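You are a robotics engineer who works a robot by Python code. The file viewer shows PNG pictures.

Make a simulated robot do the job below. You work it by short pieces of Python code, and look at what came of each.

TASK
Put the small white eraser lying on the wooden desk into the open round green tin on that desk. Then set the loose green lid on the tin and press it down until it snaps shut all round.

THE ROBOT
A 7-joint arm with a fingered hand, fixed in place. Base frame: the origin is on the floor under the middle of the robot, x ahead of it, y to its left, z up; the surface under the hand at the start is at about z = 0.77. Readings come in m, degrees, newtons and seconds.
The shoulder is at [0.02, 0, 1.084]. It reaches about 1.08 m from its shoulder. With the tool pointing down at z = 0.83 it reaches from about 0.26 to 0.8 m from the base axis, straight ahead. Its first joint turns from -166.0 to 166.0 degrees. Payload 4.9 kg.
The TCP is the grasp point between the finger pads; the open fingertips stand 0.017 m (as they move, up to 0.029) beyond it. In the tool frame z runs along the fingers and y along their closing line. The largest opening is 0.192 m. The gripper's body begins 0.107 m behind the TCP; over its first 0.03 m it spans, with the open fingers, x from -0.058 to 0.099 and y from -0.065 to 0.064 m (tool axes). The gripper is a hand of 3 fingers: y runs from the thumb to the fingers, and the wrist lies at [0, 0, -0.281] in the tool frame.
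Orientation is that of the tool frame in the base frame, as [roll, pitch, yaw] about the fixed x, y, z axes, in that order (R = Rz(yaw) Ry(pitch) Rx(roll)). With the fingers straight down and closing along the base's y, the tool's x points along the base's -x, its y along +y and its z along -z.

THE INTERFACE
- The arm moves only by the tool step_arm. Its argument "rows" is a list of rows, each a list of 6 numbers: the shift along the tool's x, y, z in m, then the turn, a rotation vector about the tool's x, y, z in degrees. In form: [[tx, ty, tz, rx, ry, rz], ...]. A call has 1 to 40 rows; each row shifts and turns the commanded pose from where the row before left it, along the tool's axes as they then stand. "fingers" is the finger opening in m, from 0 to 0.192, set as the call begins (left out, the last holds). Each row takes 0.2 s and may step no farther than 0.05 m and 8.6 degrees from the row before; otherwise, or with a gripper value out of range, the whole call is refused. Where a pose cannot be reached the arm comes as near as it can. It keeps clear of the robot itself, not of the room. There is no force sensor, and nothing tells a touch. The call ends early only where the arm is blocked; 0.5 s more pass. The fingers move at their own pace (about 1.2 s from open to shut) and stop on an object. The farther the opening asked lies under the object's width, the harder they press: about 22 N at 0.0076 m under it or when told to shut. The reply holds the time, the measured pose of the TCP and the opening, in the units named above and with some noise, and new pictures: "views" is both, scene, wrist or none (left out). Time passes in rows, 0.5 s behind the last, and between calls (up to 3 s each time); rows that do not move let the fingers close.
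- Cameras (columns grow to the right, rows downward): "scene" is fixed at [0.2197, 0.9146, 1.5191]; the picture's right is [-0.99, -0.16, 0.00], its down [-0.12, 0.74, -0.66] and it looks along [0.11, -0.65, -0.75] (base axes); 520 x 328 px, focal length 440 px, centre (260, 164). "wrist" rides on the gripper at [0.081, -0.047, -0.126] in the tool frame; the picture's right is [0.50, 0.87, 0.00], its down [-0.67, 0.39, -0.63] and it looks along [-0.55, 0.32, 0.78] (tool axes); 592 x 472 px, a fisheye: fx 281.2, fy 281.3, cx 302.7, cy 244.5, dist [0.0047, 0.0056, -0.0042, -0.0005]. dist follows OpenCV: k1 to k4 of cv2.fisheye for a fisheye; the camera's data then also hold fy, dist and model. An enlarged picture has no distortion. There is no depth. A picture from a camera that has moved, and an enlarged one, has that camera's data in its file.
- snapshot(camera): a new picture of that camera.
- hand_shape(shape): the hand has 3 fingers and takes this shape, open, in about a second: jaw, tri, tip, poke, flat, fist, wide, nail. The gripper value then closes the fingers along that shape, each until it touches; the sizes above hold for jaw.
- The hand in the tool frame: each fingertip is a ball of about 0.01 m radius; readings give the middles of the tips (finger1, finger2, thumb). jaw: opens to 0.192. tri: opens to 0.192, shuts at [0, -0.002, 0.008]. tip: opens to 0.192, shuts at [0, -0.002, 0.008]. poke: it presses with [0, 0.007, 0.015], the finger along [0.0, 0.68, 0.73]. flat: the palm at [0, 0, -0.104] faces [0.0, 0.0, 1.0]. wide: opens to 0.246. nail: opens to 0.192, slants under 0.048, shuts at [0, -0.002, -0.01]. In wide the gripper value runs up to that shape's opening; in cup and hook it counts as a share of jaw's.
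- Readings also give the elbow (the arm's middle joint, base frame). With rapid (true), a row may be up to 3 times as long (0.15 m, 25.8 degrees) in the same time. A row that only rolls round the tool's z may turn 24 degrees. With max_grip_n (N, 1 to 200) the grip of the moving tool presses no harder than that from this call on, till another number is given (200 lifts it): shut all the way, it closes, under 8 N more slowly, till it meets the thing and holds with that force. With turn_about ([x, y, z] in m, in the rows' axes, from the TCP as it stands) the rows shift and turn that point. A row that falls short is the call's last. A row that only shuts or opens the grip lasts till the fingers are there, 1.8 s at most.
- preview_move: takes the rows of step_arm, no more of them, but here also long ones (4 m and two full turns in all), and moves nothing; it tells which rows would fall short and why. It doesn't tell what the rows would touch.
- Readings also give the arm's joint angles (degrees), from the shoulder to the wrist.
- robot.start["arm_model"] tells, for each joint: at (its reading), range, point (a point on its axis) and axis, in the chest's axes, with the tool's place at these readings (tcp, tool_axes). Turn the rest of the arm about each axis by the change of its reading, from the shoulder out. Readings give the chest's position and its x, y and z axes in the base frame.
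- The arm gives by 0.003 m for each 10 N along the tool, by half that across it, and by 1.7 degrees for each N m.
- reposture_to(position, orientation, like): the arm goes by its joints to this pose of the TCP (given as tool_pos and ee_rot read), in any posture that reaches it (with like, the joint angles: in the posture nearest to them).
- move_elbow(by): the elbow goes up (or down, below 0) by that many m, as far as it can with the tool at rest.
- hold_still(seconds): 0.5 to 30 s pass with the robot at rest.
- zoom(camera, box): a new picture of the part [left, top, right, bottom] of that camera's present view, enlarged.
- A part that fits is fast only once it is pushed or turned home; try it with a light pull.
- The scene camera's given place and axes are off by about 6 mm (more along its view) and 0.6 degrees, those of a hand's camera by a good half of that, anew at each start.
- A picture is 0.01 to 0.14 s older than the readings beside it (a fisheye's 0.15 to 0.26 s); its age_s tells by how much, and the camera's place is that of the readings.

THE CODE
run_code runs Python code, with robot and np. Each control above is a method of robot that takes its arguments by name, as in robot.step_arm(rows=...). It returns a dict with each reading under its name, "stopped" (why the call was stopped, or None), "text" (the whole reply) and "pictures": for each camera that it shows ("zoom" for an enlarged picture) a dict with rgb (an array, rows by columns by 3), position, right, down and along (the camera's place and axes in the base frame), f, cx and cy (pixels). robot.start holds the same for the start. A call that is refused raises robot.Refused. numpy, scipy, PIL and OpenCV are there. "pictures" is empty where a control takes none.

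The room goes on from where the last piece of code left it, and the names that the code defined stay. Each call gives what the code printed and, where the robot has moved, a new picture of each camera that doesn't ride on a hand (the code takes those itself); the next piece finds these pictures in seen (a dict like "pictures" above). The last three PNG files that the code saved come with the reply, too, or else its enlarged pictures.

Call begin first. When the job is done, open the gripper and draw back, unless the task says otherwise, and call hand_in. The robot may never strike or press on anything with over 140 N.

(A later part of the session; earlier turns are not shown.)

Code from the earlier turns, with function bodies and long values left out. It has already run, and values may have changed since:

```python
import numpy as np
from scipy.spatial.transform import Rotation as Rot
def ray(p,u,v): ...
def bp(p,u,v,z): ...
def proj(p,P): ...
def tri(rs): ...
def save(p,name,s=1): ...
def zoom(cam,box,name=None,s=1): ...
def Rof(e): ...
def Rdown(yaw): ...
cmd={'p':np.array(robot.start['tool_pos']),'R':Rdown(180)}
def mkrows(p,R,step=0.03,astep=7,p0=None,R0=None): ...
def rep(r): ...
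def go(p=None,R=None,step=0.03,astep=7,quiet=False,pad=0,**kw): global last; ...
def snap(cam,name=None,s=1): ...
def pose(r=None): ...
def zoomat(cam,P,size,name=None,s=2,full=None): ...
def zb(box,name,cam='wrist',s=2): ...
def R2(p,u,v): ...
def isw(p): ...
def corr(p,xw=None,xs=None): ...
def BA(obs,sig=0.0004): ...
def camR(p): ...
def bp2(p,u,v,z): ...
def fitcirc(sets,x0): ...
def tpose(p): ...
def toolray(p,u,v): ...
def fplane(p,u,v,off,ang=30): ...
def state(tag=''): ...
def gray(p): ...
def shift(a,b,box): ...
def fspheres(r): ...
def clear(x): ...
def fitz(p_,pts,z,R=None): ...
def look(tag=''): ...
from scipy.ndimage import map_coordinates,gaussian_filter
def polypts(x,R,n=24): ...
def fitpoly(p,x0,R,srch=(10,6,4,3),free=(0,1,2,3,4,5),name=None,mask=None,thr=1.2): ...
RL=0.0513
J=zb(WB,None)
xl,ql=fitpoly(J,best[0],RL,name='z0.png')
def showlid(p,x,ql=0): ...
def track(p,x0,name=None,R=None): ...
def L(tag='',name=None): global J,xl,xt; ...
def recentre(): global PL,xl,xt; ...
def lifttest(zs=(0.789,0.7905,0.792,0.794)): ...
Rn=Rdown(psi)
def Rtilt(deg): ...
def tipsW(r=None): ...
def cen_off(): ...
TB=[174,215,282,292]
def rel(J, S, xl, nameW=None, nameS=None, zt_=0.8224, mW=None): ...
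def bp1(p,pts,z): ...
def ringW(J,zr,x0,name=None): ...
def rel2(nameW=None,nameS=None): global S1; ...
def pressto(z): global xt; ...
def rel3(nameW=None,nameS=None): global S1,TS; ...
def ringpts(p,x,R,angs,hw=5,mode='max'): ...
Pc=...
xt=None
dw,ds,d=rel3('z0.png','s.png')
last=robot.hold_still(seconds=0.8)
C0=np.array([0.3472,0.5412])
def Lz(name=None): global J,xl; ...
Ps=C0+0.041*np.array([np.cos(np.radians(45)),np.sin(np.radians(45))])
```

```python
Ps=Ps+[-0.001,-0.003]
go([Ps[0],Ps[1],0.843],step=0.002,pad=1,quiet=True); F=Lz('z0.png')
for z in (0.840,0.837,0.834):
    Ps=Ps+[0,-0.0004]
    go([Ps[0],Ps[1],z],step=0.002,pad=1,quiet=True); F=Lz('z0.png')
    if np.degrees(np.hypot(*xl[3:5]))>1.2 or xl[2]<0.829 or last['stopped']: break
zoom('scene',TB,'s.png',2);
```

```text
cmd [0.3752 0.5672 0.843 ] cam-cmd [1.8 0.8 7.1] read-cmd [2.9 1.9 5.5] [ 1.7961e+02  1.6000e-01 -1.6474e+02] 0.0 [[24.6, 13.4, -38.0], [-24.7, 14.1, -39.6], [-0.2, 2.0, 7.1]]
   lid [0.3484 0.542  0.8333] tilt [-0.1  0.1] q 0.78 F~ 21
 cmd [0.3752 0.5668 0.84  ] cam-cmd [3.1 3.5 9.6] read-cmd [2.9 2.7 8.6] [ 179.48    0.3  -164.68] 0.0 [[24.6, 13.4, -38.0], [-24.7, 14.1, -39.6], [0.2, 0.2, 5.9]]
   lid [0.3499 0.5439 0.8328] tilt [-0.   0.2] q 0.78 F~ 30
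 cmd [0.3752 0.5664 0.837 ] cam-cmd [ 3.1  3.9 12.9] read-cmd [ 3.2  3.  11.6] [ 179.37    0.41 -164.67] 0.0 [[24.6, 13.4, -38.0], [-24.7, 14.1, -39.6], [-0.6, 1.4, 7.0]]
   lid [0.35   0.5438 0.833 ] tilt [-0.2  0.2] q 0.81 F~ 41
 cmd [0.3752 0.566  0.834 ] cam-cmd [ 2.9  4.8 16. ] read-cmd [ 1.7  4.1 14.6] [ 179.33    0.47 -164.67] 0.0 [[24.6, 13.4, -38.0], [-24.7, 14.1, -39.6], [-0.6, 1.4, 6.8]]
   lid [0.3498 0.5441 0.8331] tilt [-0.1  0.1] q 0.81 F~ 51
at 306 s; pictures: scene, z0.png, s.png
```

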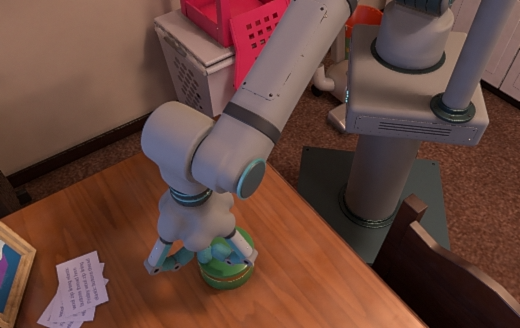

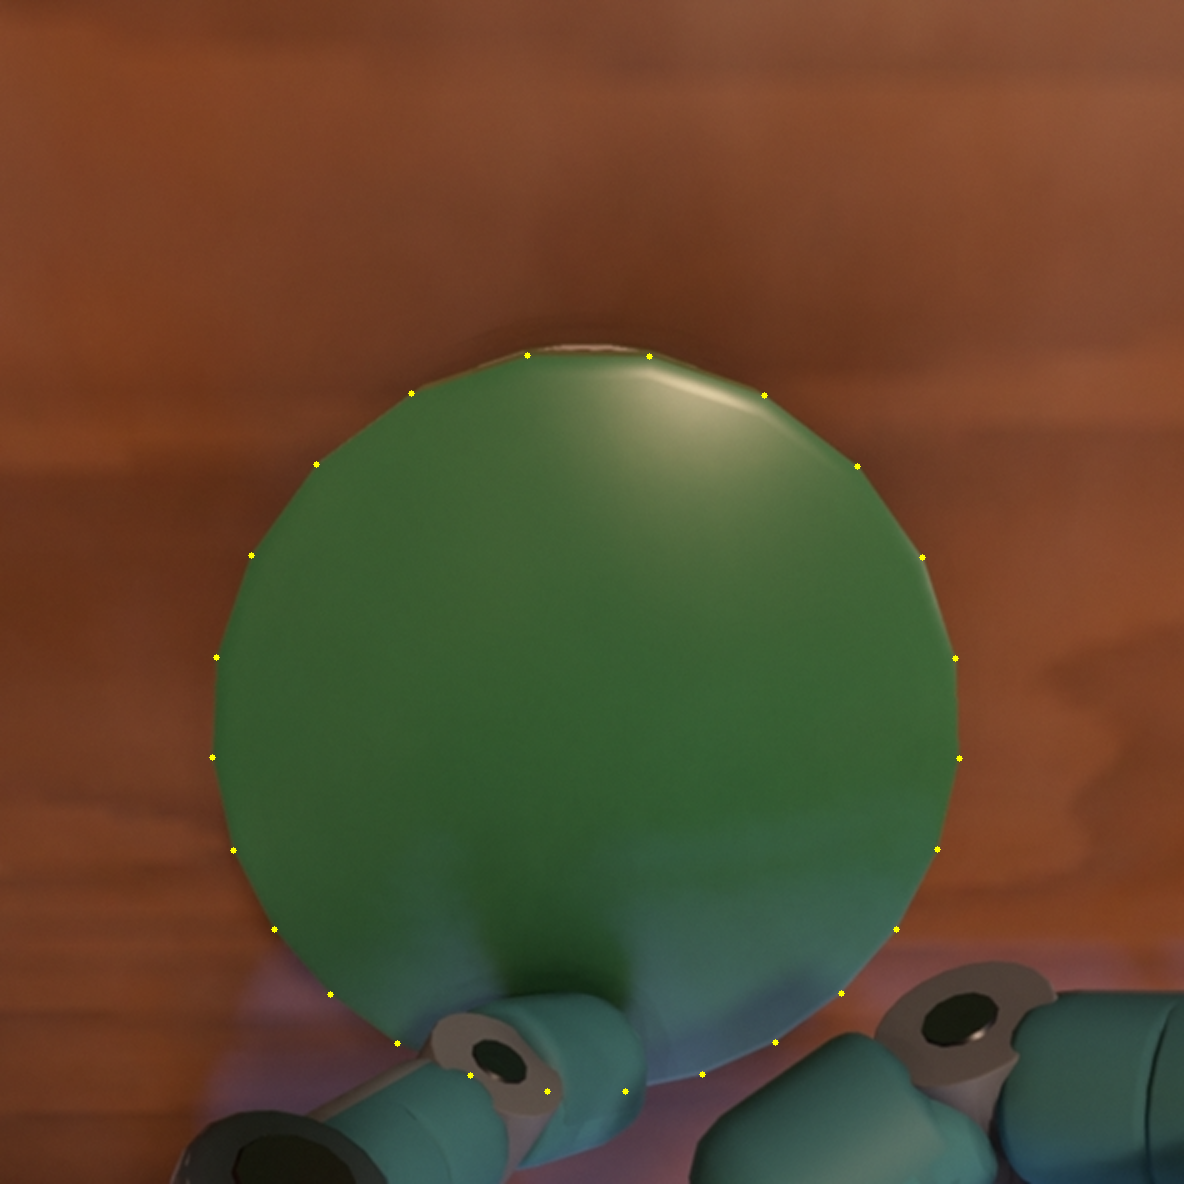

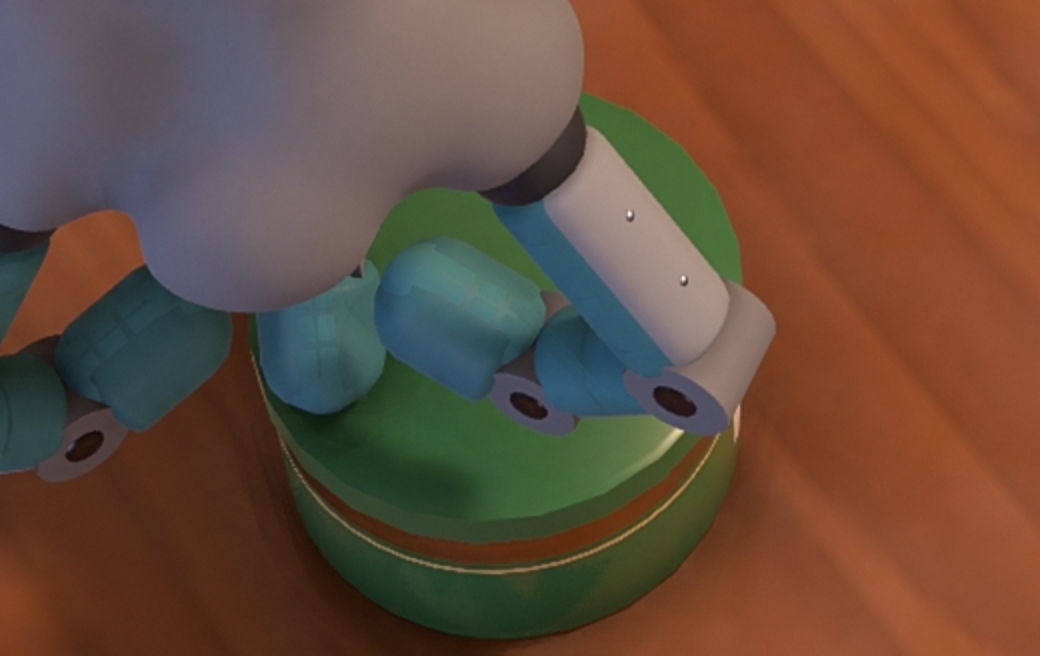

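```python
go([0.3758,0.5680,0.843],step=0.003,pad=1,quiet=True); Lz()
go([0.3765,0.5698,0.848],step=0.002,pad=1,quiet=True); Lz()
go([0.3765,0.5698,0.86],step=0.004,quiet=True)
go([0.348,0.542,0.895],step=0.015,pad=1,quiet=True)
last=robot.hand_shape(shape='tri'); go(fingers=0.118,pad=8,quiet=True)
go([0.348,0.5425,0.845],step=0.01,pad=1,quiet=True)
go([0.348,0.5425,0.8325],step=0.005,pad=2,quiet=True)
xt=None; xl[:5]=[0.3487,0.5435,0.8318,0,0]; TS=np.array([0.3485,0.543]); dw,ds,d=rel3('z0.png','s.png')
```

```text
cmd [0.3758 0.568  0.843 ] cam-cmd [1.6 2.5 7.3] read-cmd [1.3 2.5 7.6] [ 179.4     0.32 -164.76] 0.0 [[24.6, 13.4, -38.0], [-24.7, 14.1, -39.6], [0.4, -0.7, 8.1]]
   lid [0.3497 0.5414 0.832 ] tilt [-0. -0.] q 0.82 F~ 25
 cmd [0.3765 0.5698 0.848 ] cam-cmd [0.9 2.4 5.3] read-cmd [1.1 3.  4.4] [ 1.7972e+02  1.6000e-01 -1.6461e+02] 0.0 [[24.6, 13.4, -38.0], [-24.7, 14.1, -39.6], [0.0, -4.8, 10.8]]
   lid [0.3512 0.538  0.8327] tilt [0.1 0.4] q 0.89 F~ 16
 cmd [0.348  0.5425 0.8325] cam-cmd [ 1.7  0.5 -0.8] read-cmd [ 0.8 -1.1 -1.9] [-1.8000e+02 -9.0000e-02 -1.6472e+02] 0.1177 [[58.8, 33.9, 7.4], [-58.7, 33.6, 6.8], [0.0, -68.7, 7.7]]
   lid [0.3502 0.5383 0.8329] tilt [6.1 2.2] ph -1.4 in tool [ 0.7 -4.6 -1.2] edge z at f1,f2,th [-4.5 -3.8  4.6] q 0.22
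   tin-lid: wrist [ 1.5 -1.3] 0.46 scene [-1.8  6.2] 0.3 lateral [ 0.9 -1.9] tin(scene) [0.349  0.5411]
at 317 s; pictures: scene, z0.png, ring.png, s.png
```

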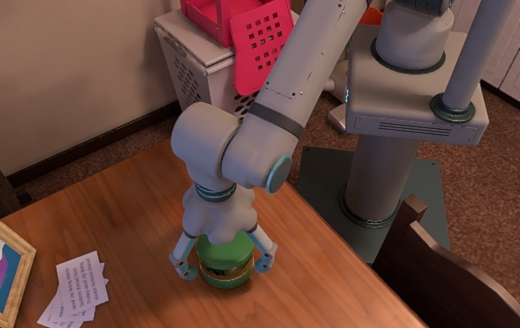

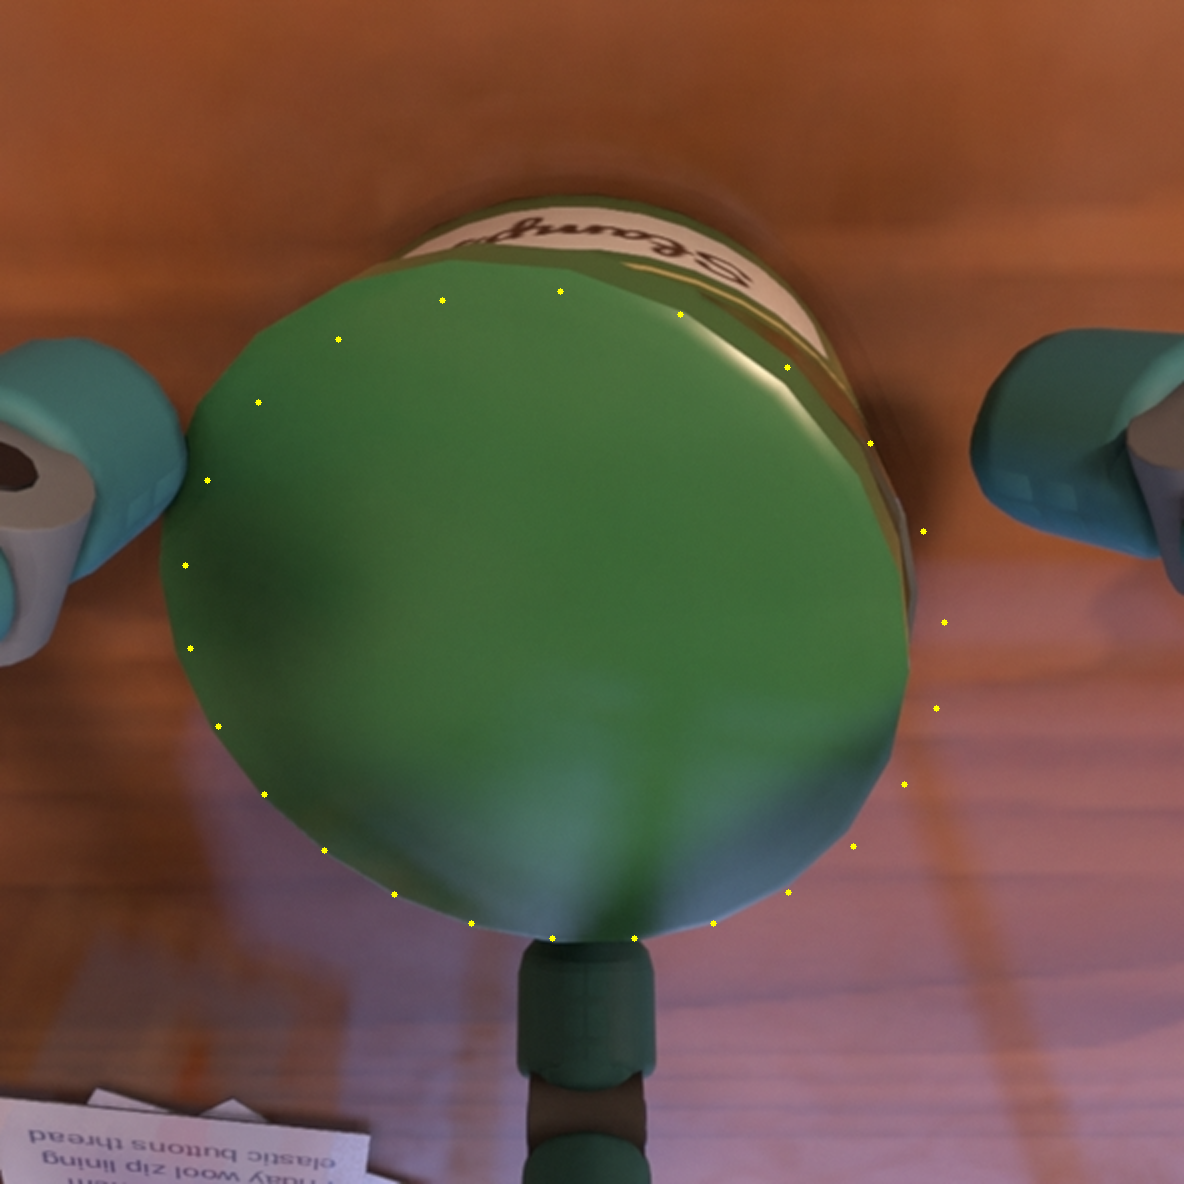

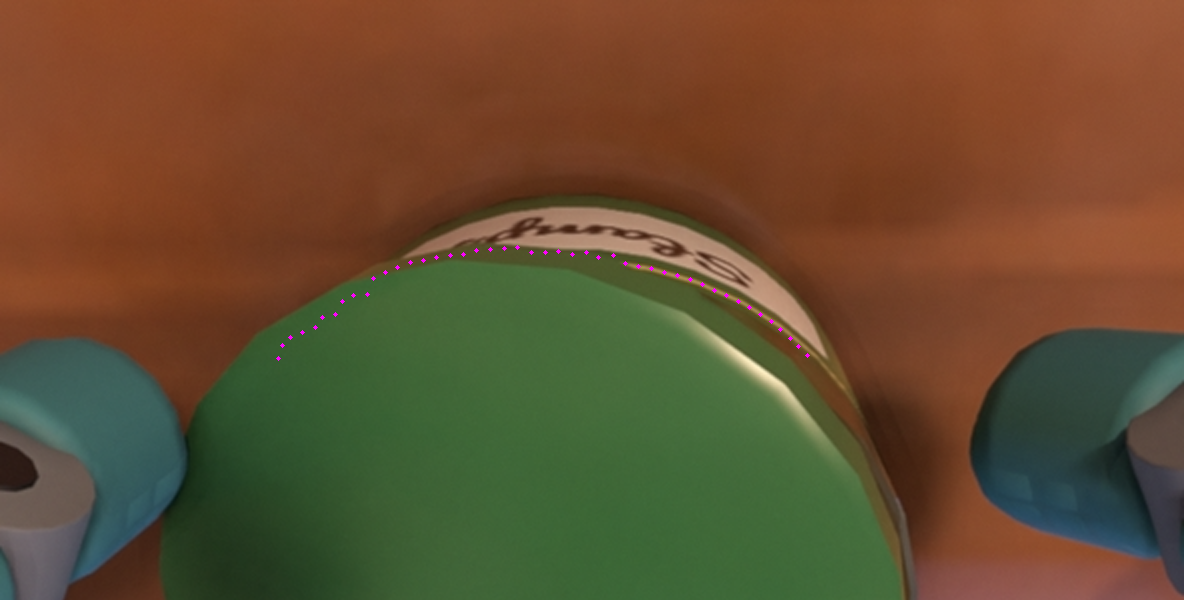

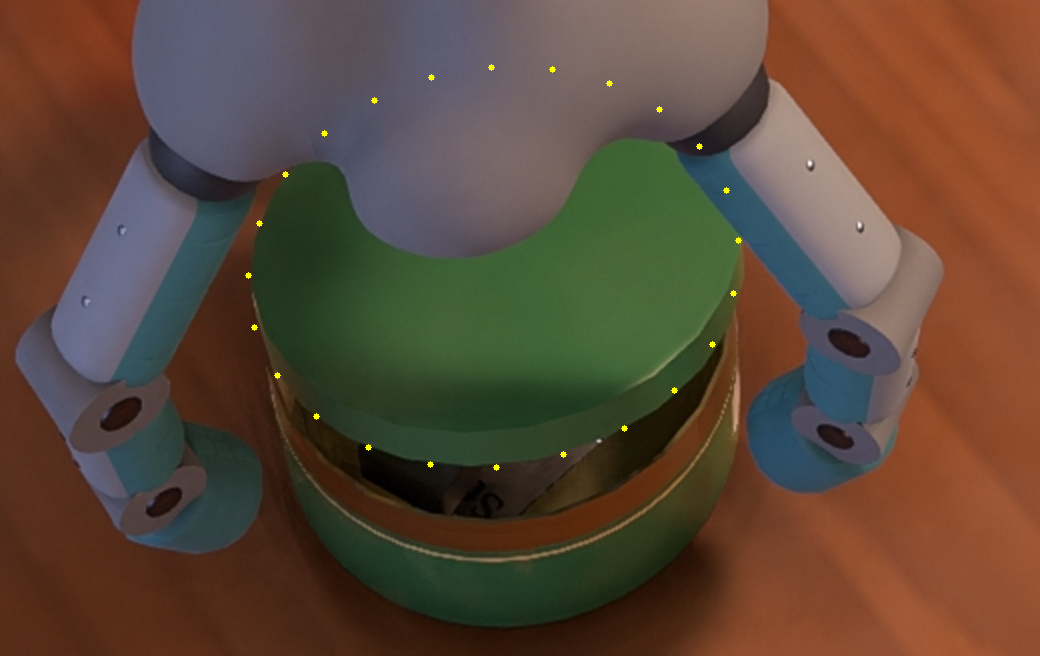

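```python
def findlid(p,c0,zs=(0.8318,),tilts=((0,0),),rng=0.008,name=None):
    cand=[]
    for dx in np.arange(-rng,rng+1e-6,0.004):
        for dy in np.arange(-rng,rng+1e-6,0.004):
            for t in tilts:
                try: cand.append(fitpoly(p,[c0[0]+dx,c0[1]+dy,zs[0],np.radians(t[0]),np.radians(t[1]),xl[5]],RL,srch=(10,6,3)))
                except Exception: pass
    b=max(cand,key=lambda t:t[1] if np.isfinite(t[1]) else -1)
    return track(p,b[0],name)
x,q_=findlid(J,[0.350,0.533],zs=(0.833,),tilts=((9,0),),rng=0.004); showlid(J,x,q_)
go([0.348,0.5425,0.846],step=0.0015,pad=2,quiet=True); state()
J=zb([165,100,430,320],None); xl,q_=findlid(J,x[:2],rng=0.004,name='z0.png'); showlid(J,xl,q_)
zoom('scene',TB,'s.png',2);
```

```text
lid [0.352  0.5323 0.8333] tilt [12.3  5.6] ph 6.3 in tool [  0.6 -11.   -1.7] edge z at f1,f2,th [-9.4 -6.1 10.5] q 0.81
 cmd [0.348  0.5425 0.846 ] cam-cmd [ 0.8 -0.7 -0.4] read-cmd [ 1.5 -0.4 -0.9] [-1.7999e+02 -1.0000e-02 -1.6471e+02] 0.1169 [[58.8, 33.9, 7.4], [-58.7, 33.6, 6.8], [0.0, -68.1, 8.0]]
   lid [0.3508 0.5319 0.8321] tilt [9.9 3.3] ph 6.3 in tool [  0.7 -10.   13.4] edge z at f1,f2,th [ 8.3  9.1 22.9] q 0.91
at 319 s; pictures: scene, z0.png, s.png
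```

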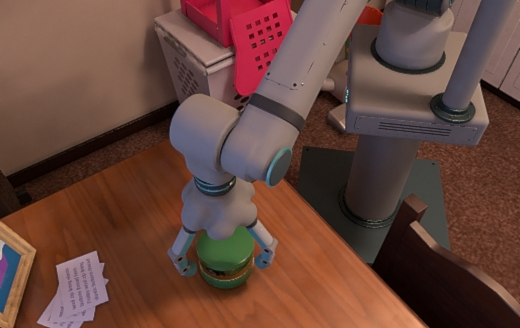

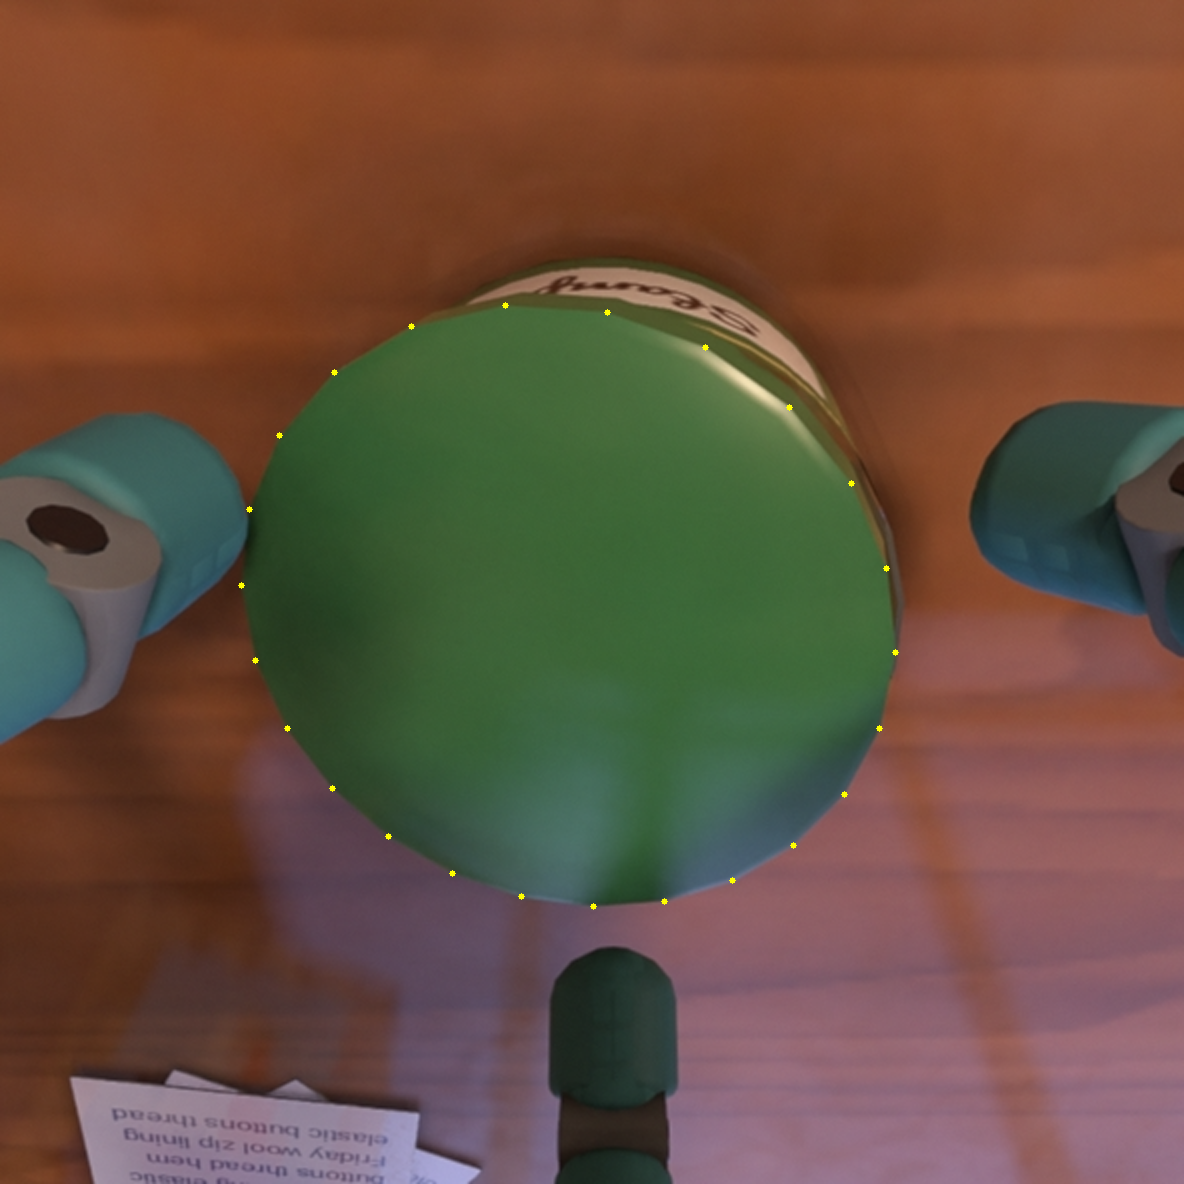

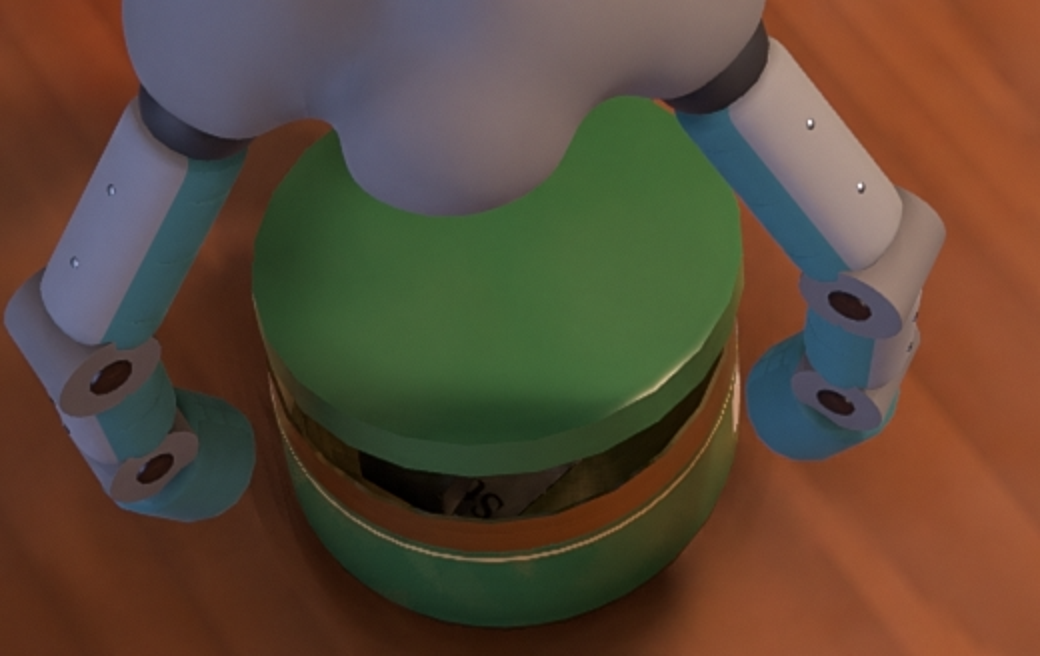

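```python
Rq=Rot.from_rotvec([xl[3],xl[4],0]).as_matrix(); n_=Rq[:,2]; Rg=Rq@Rn
ctr=xl[:3]-[0.001,0,0]
go(ctr+n_*0.024,Rn,step=0.005,fingers=0.122,quiet=True)
go(ctr+n_*0.020,Rg,step=0.005,astep=3,pad=2,quiet=True); xt=None; WB=[175,110,430,310]; c=L()
go(cmd['p']+Rg@(c-[0,0,0.002]),step=0.004,pad=2,quiet=True); xt=None; WB=[175,120,430,320]; c=L(name='z0.png')
zoom('scene',TB,'s.png',2);
```

```text
 cmd [0.3509 0.5285 0.8518] cam-cmd [ 1.5  0.3 -0.3] read-cmd [ 1.9 -0.2 -0.5] [ 169.72   -0.37 -164.7 ] 0.1211 [[60.7, 35.2, 8.0], [-61.3, 35.4, 6.7], [-0.1, -69.8, 8.0]]
   lid [0.3505 0.532  0.8327] tilt [10.   3.5] ph 6.4 in tool [ 0.8  0.3 19.2] edge z at f1,f2,th [18.8 19.4 19.5] q 0.94
 cmd [0.3491 0.5315 0.8349] cam-cmd [ 0.  -0.6 -1.6] read-cmd [ 0.4 -0.5 -1.6] [ 169.69   -0.81 -164.66] 0.1211 [[60.7, 35.2, 8.0], [-61.3, 35.4, 6.7], [-0.1, -69.8, 8.0]]
   lid [0.3506 0.5318 0.8313] tilt [10.1  3.4] ph 6.3 in tool [-1.6  0.1  2. ] edge z at f1,f2,th [2.  1.7 2.3] q 0.92
at 323 s; pictures: scene, z0.png, s.png
```

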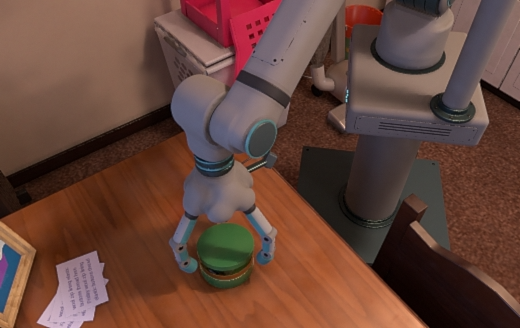

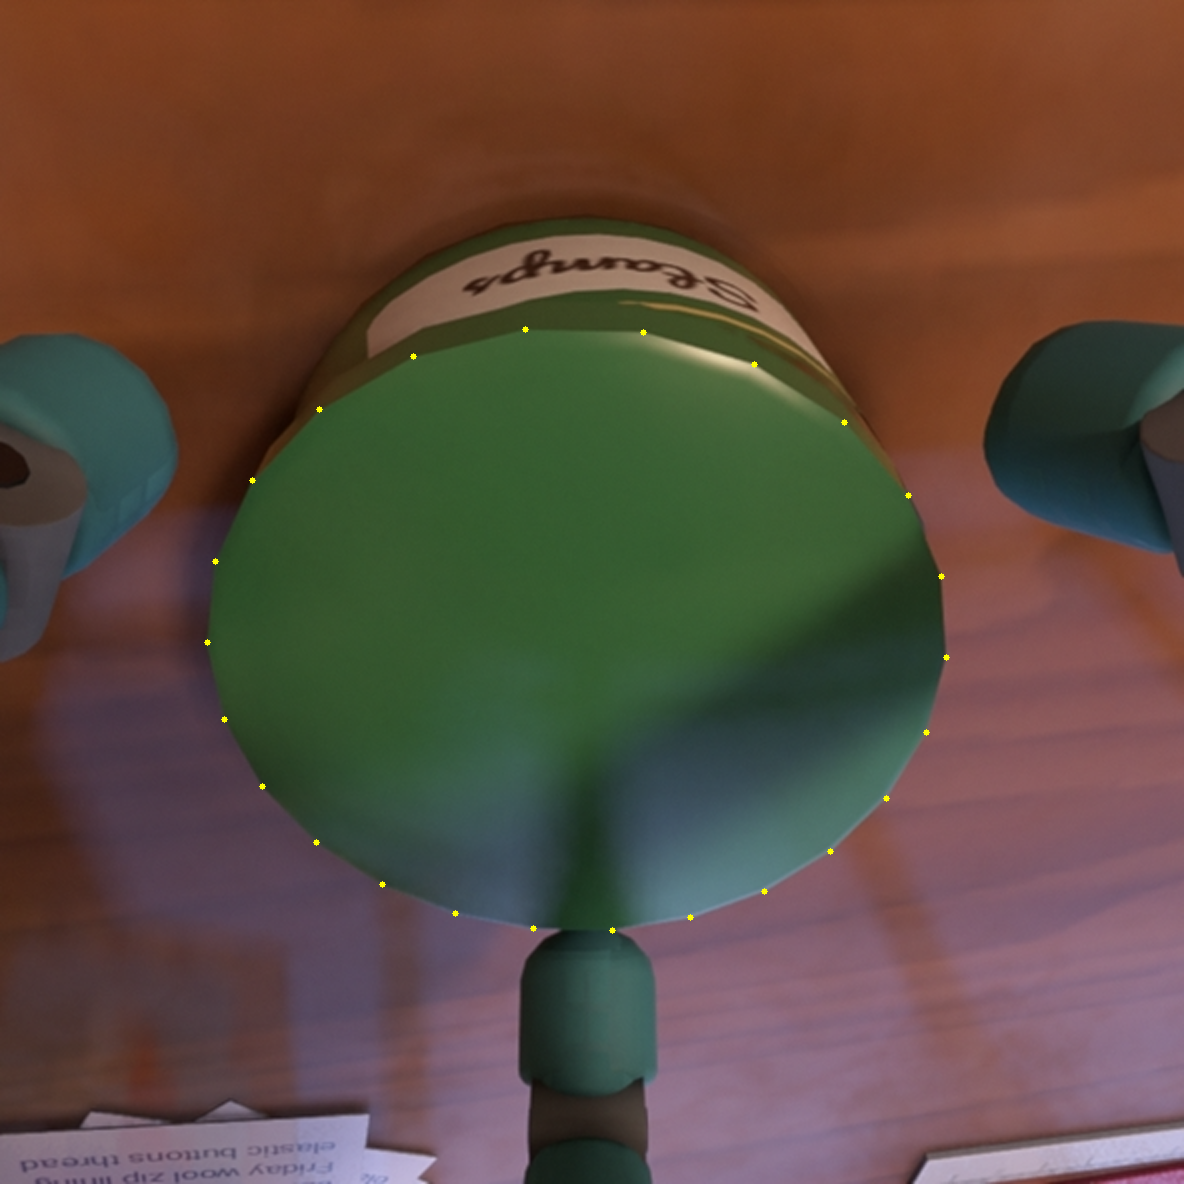

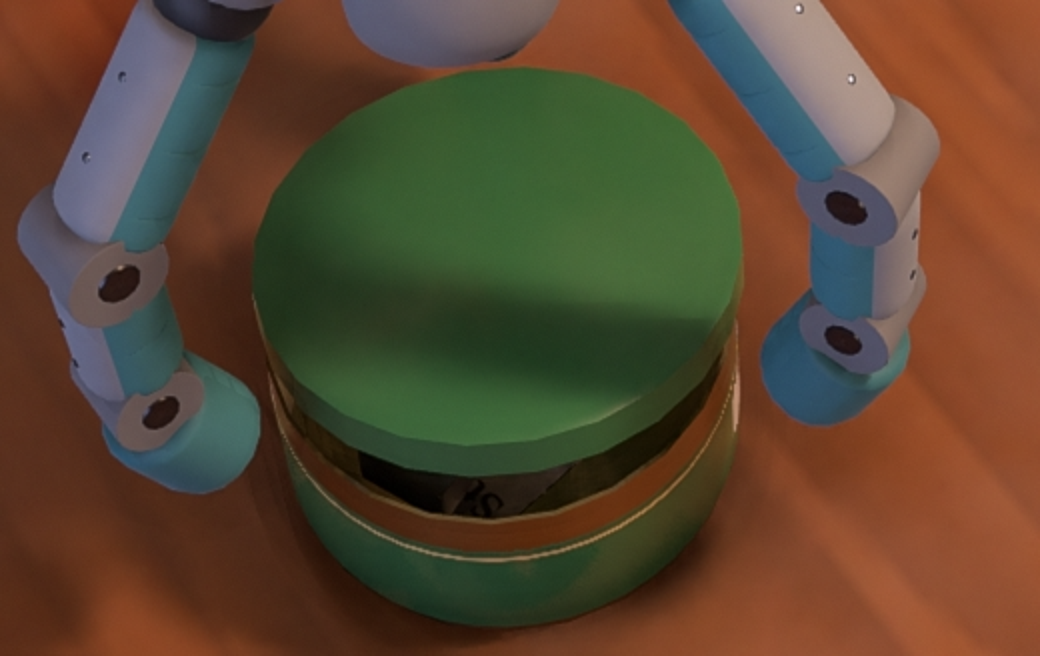

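```python
go(cmd['p']+Rg@np.r_[c[:2],0.0005],fingers=0.109,pad=4,quiet=True); xt=None; c=L()
go(fingers=0.0995,pad=5,quiet=True); c=L()
Pq=cmd['p'].copy()
go(Pq+[0,0,0.004],step=0.002,pad=2,quiet=True); c=L()
last=robot.hold_still(seconds=1.5); c=L(name='z0.png')
zoom('scene',TB,'s.png',2);
```

```text
cmd [0.3506 0.5321 0.8344] cam-cmd [ 0.9  0.1 -0.9] read-cmd [ 0.8 -0.1 -1.2] [ 169.76   -0.84 -164.58] 0.1097 [[54.8, 31.7, 7.1], [-56.1, 32.3, 8.2], [-0.7, -64.9, 6.5]]
   lid [0.3513 0.5328 0.8317] tilt [9.9 3.7] ph 6.8 in tool [0.1 0.4 1.9] edge z at f1,f2,th [1.7 1.9 2.2] q 0.9
 cmd [0.3506 0.5321 0.8344] cam-cmd [ 0.9  0.1 -0.9] read-cmd [ 0.8 -0.1 -1.2] [ 169.76   -0.84 -164.58] 0.1011 [[52.9, 30.7, 7.4], [-52.4, 29.8, 7.7], [-0.3, -60.0, 7.6]]
   lid [0.3516 0.5337 0.8317] tilt [9.6 3.9] ph 6.7 in tool [-0.6  1.2  2. ] edge z at f1,f2,th [1.7 2.3 2.1] q 0.84
 cmd [0.3506 0.5321 0.8384] cam-cmd [ 1.1 -0.5 -1.3] read-cmd [ 1.  -1.3 -1.4] [ 169.66   -0.77 -164.66] 0.1011 [[52.9, 30.7, 7.4], [-52.4, 29.8, 7.7], [-0.3, -60.0, 7.6]]
   lid [0.3519 0.5331 0.8356] tilt [9.6 3.9] ph 6.6 in tool [-0.6  1.1  1.8] edge z at f1,f2,th [1.4 2.2 1.8] q 0.88
 cmd [0.3506 0.5321 0.8384] cam-cmd [ 1.1 -0.5 -1.4] read-cmd [ 1.1 -1.3 -1.5] [ 169.66   -0.77 -164.67] 0.1011 [[52.9, 30.7, 7.4], [-52.4, 29.8, 7.7], [-0.3, -60.0, 7.6]]
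   lid [0.3519 0.5331 0.8355] tilt [9.6 3.9] ph 6.7 in tool [-0.6  1.1  1.8] edge z at f1,f2,th [1.4 2.2 1.8] q 0.84
at 329 s; pictures: scene, z0.png, s.png
```

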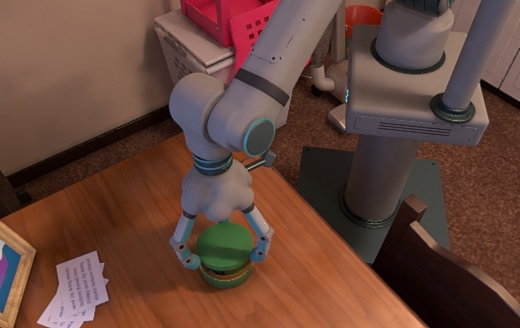

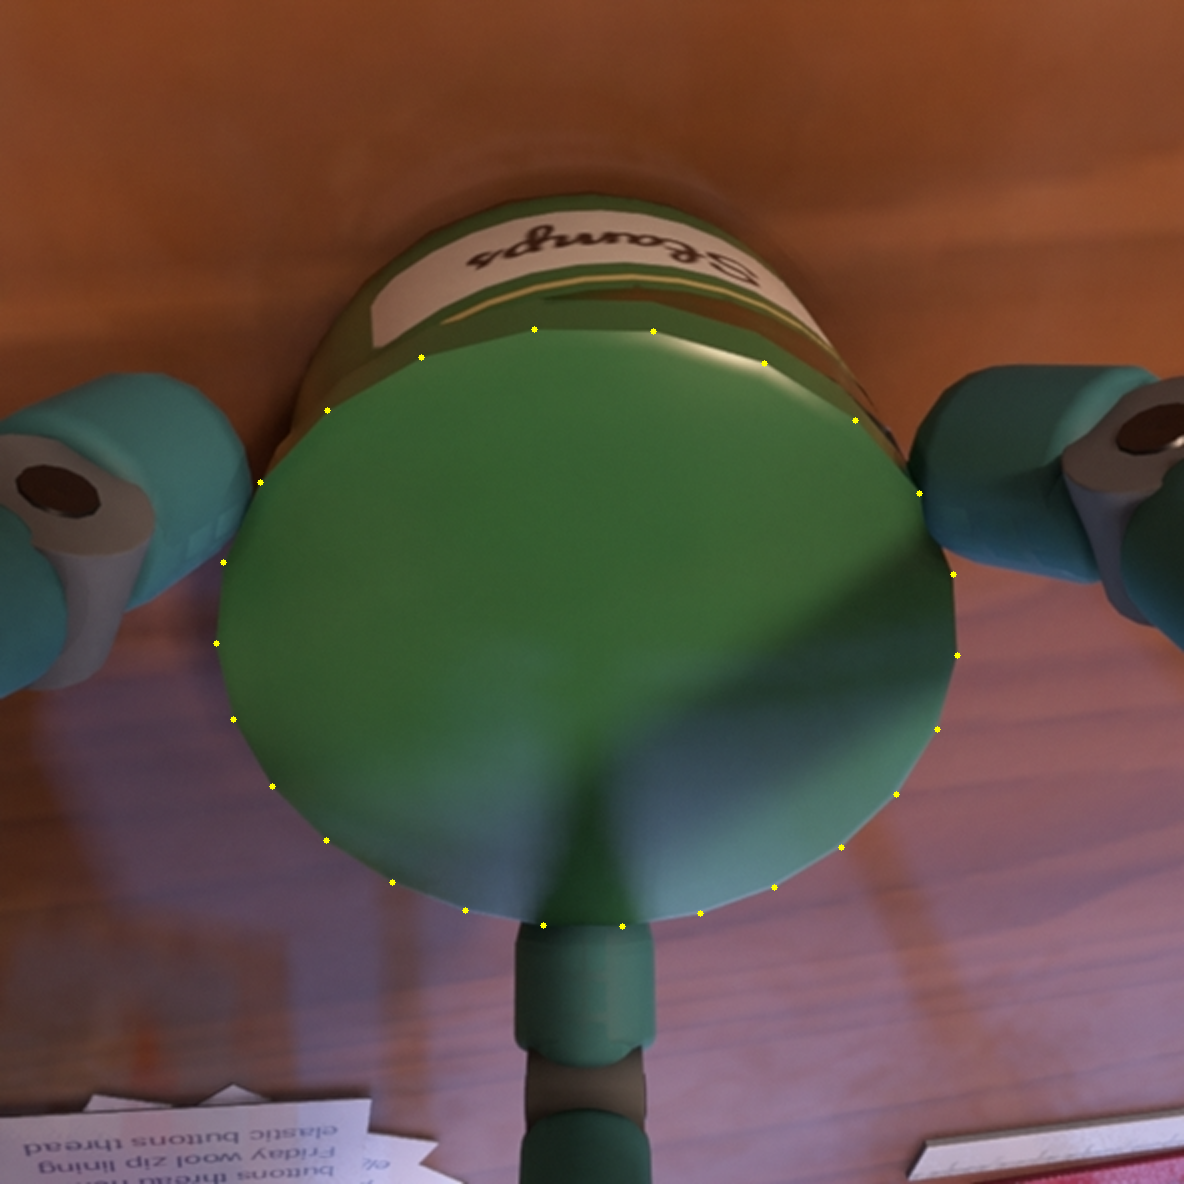

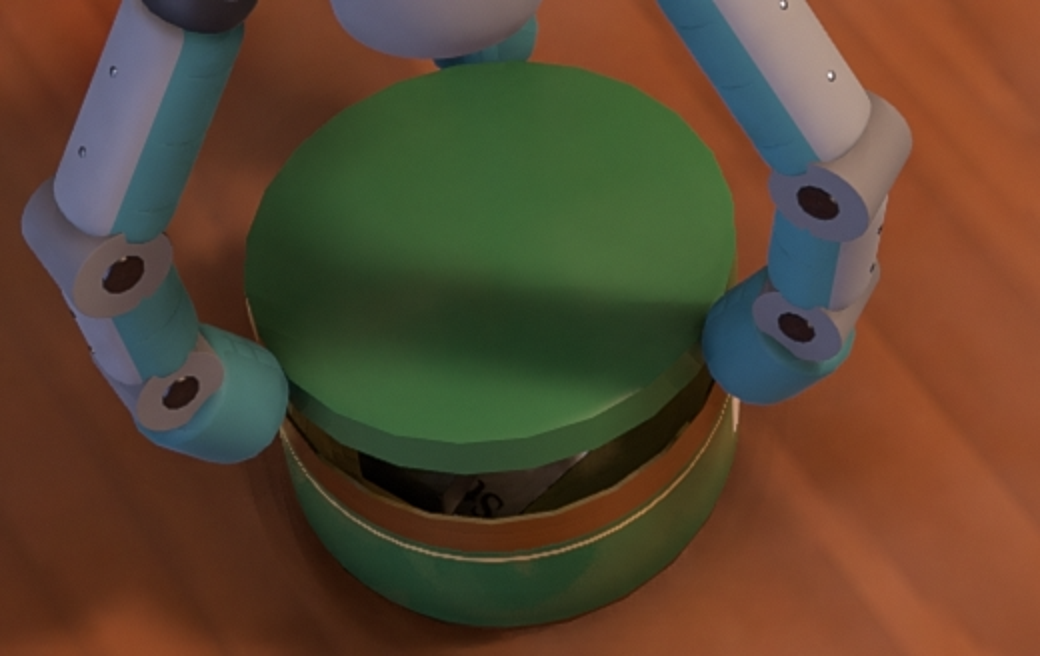

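```python
go(Pq+[0,0,0.012],step=0.003,quiet=True)
go([0.3485,0.5400,0.843],Rn,step=0.003,astep=2,pad=1,quiet=True)
xl[3:5]=0; TS=np.array([0.349,0.5411]); dlast=np.zeros(2)
c=L()
go([0.3485,0.5400,0.8365],step=0.003,pad=2,quiet=True); dw,ds,d=rel3('z0.png','s.png')
```

```text
cmd [0.3485 0.54   0.843 ] cam-cmd [ 1.4 -0.4 -1.1] read-cmd [ 1.   0.  -1.8] [-1.7979e+02 -1.7000e-01 -1.6479e+02] 0.1011 [[52.9, 30.7, 7.4], [-52.4, 29.8, 7.7], [-0.3, -60.0, 7.6]]
   lid [0.3502 0.5409 0.84  ] tilt [-0.4  0.4] ph 6.6 in tool [-0.6  1.2  1.9] edge z at f1,f2,th [1.7 2.2 1.8] q 0.9
 cmd [0.3485 0.54   0.8365] cam-cmd [ 0.3 -0.4 -1.1] read-cmd [ 1.   0.4 -1.9] [-1.7989e+02 -1.5000e-01 -1.6490e+02] 0.1013 [[52.2, 29.8, 7.7], [-52.4, 29.8, 7.7], [0.0, -61.5, 7.7]]
   lid [0.3491 0.5408 0.8336] tilt [-0.4  0.5] ph 6.3 in tool [-0.6  1.1  1.8] edge z at f1,f2,th [1.6 2.2 1.7] q 0.85
   tin-lid: wrist [-0.7 -0.4] 0.01 scene [-1.1  0.8] 0.38 lateral [-0.7 -0.4] tin(scene) [0.349  0.5411]
at 332 s; pictures: scene, z0.png, ring.png, s.png
```

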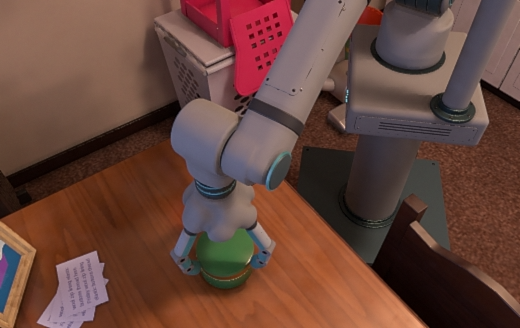

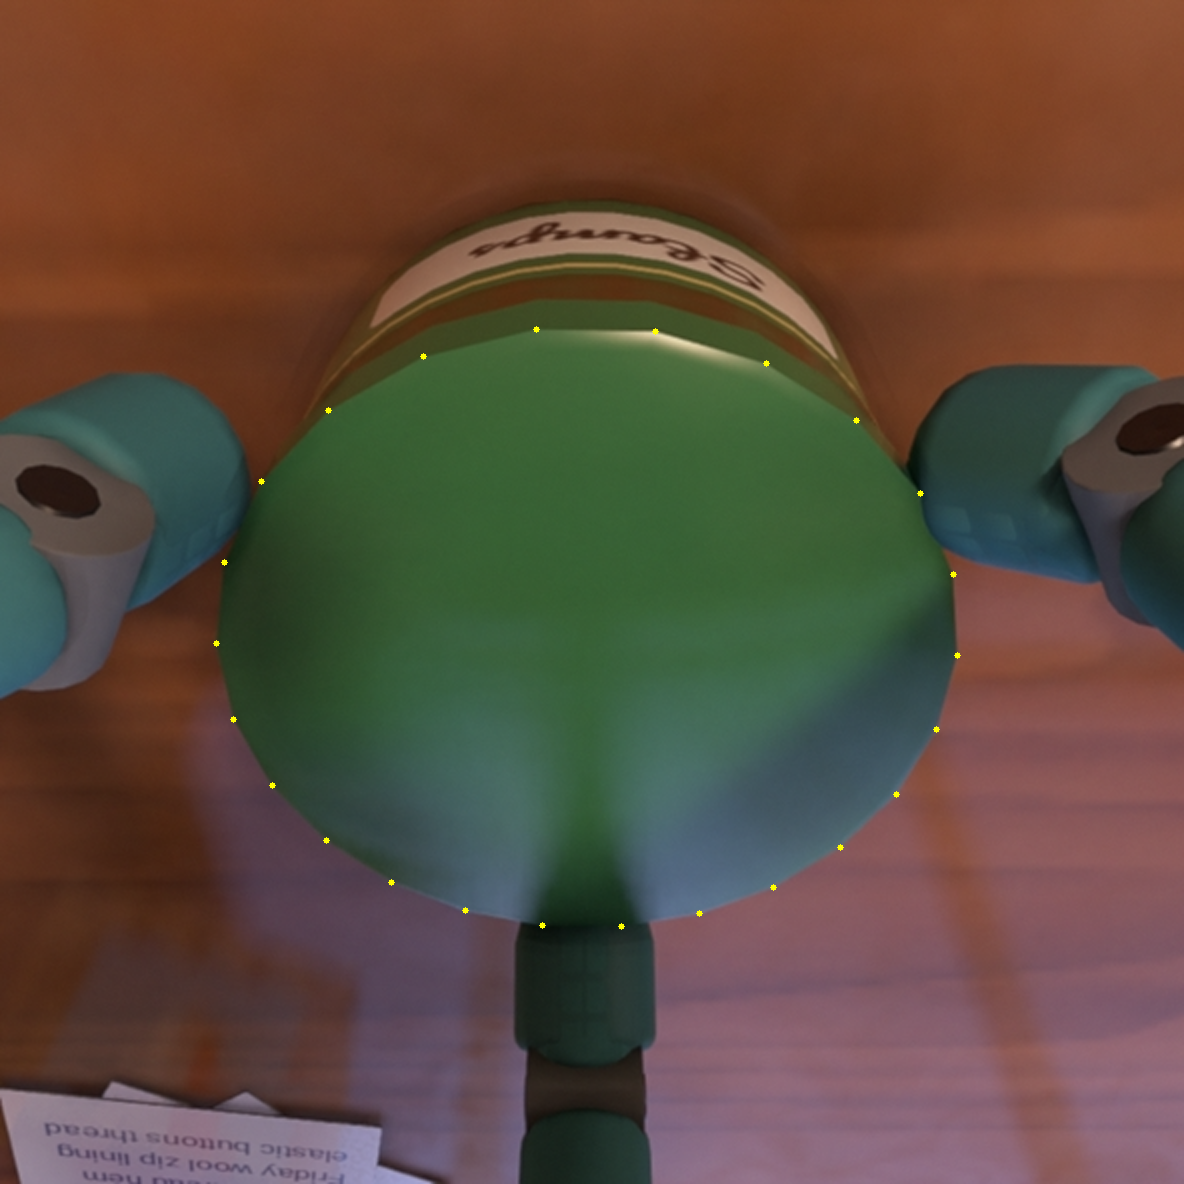

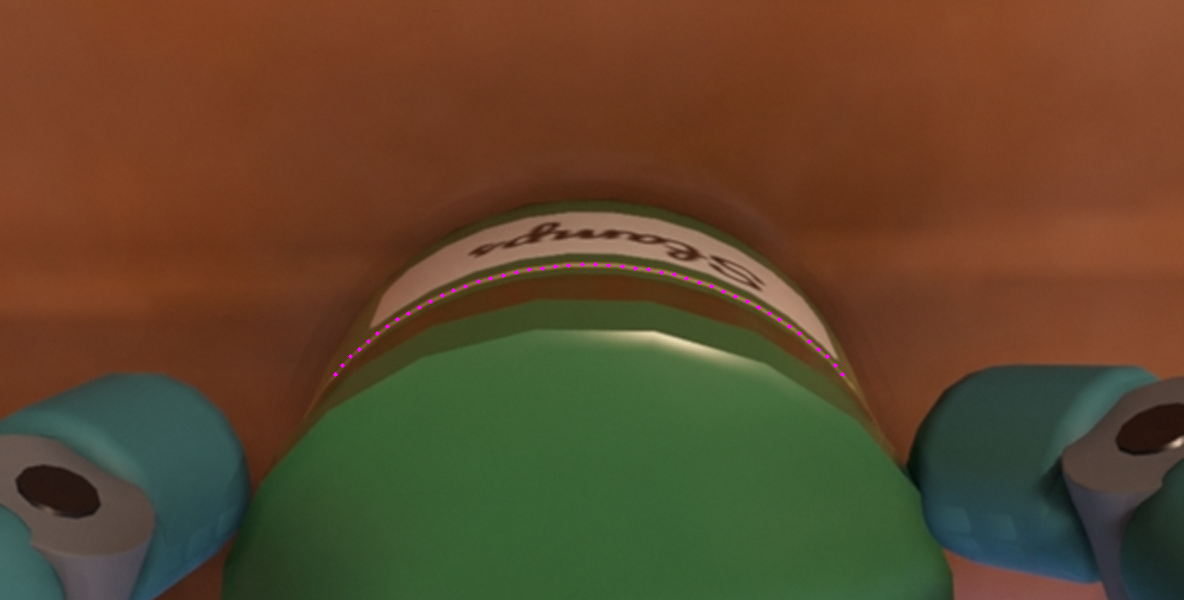

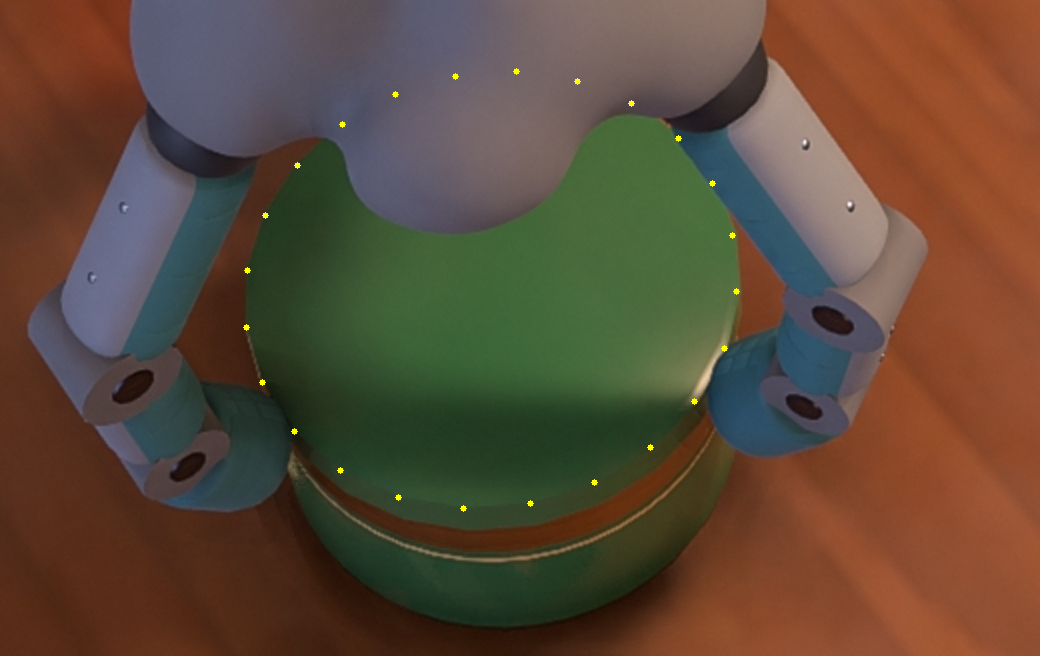

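```python
am=robot.start['arm_model']
def FK(qs):
    Pts=np.array(am['point'],float); Ax=np.array(am['axis'],float); tcp=np.array(am['tcp'],float)
    for i in range(6,-1,-1):
        R_=Rot.from_rotvec(Ax[i]/np.linalg.norm(Ax[i])*np.radians(qs[i]-am['at'][i])); tcp=R_.apply(tcp-Pts[i])+Pts[i]
    return tcp+np.array(robot.start['chest position'])
print(FK(last['joint angles'])-cmd['p'])
def settle(z,tol=0.00035,n=6):
    global d
    for i in range(n):
        Pc=cmd['p'].copy(); Pc[:2]+=d*(0.8 if i else 1)
        go([Pc[0],Pc[1],z],pad=2,quiet=True); dw,ds,d=rel3('z0.png','s.png'); d=0.5*(d+dw)
        if np.linalg.norm(d)<tol: break
settle(0.8340)
```

```text
[ 0.00097692  0.00053211 -0.00137859]
 cmd [0.3478 0.5396 0.834 ] cam-cmd [ 1.  -1.1  0.3] read-cmd [ 1.1  0.5 -1.4] [-1.7990e+02 -7.0000e-02 -1.6483e+02] 0.1012 [[52.6, 28.8, 7.9], [-52.4, 29.8, 7.7], [0.0, -61.5, 7.7]]
   lid [0.3491 0.5393 0.8323] tilt [-0.1  0.1] ph 6.6 in tool [-0.5  0.8  2.1] edge z at f1,f2,th [2.  2.1 2.1] q 0.87
   tin-lid: wrist [0.2 1.2] 0.02 scene [-0.1  1.6] 0.5 lateral [0.1 1.1] tin(scene) [0.349  0.5411]
 cmd [0.3479 0.5405 0.834 ] cam-cmd [0.6 0.6 0.4] read-cmd [ 0.1 -0.8 -1.1] [-1.7995e+02 -6.0000e-02 -1.6485e+02] 0.1012 [[52.6, 28.8, 7.9], [-52.1, 30.5, 8.4], [0.0, -61.5, 7.7]]
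   lid [0.3488 0.542  0.8324] tilt [-0.1  0.2] ph 6.7 in tool [-0.5  0.7  2. ] edge z at f1,f2,th [1.8 2.1 2. ] q 0.87
   tin-lid: wrist [0.2 0.4] 0.01 scene [-0.   0.6] 0.42 lateral [0.1 0.2] tin(scene) [0.349  0.5412]
at 334 s; pictures: scene, z0.png, ring.png, s.png
```

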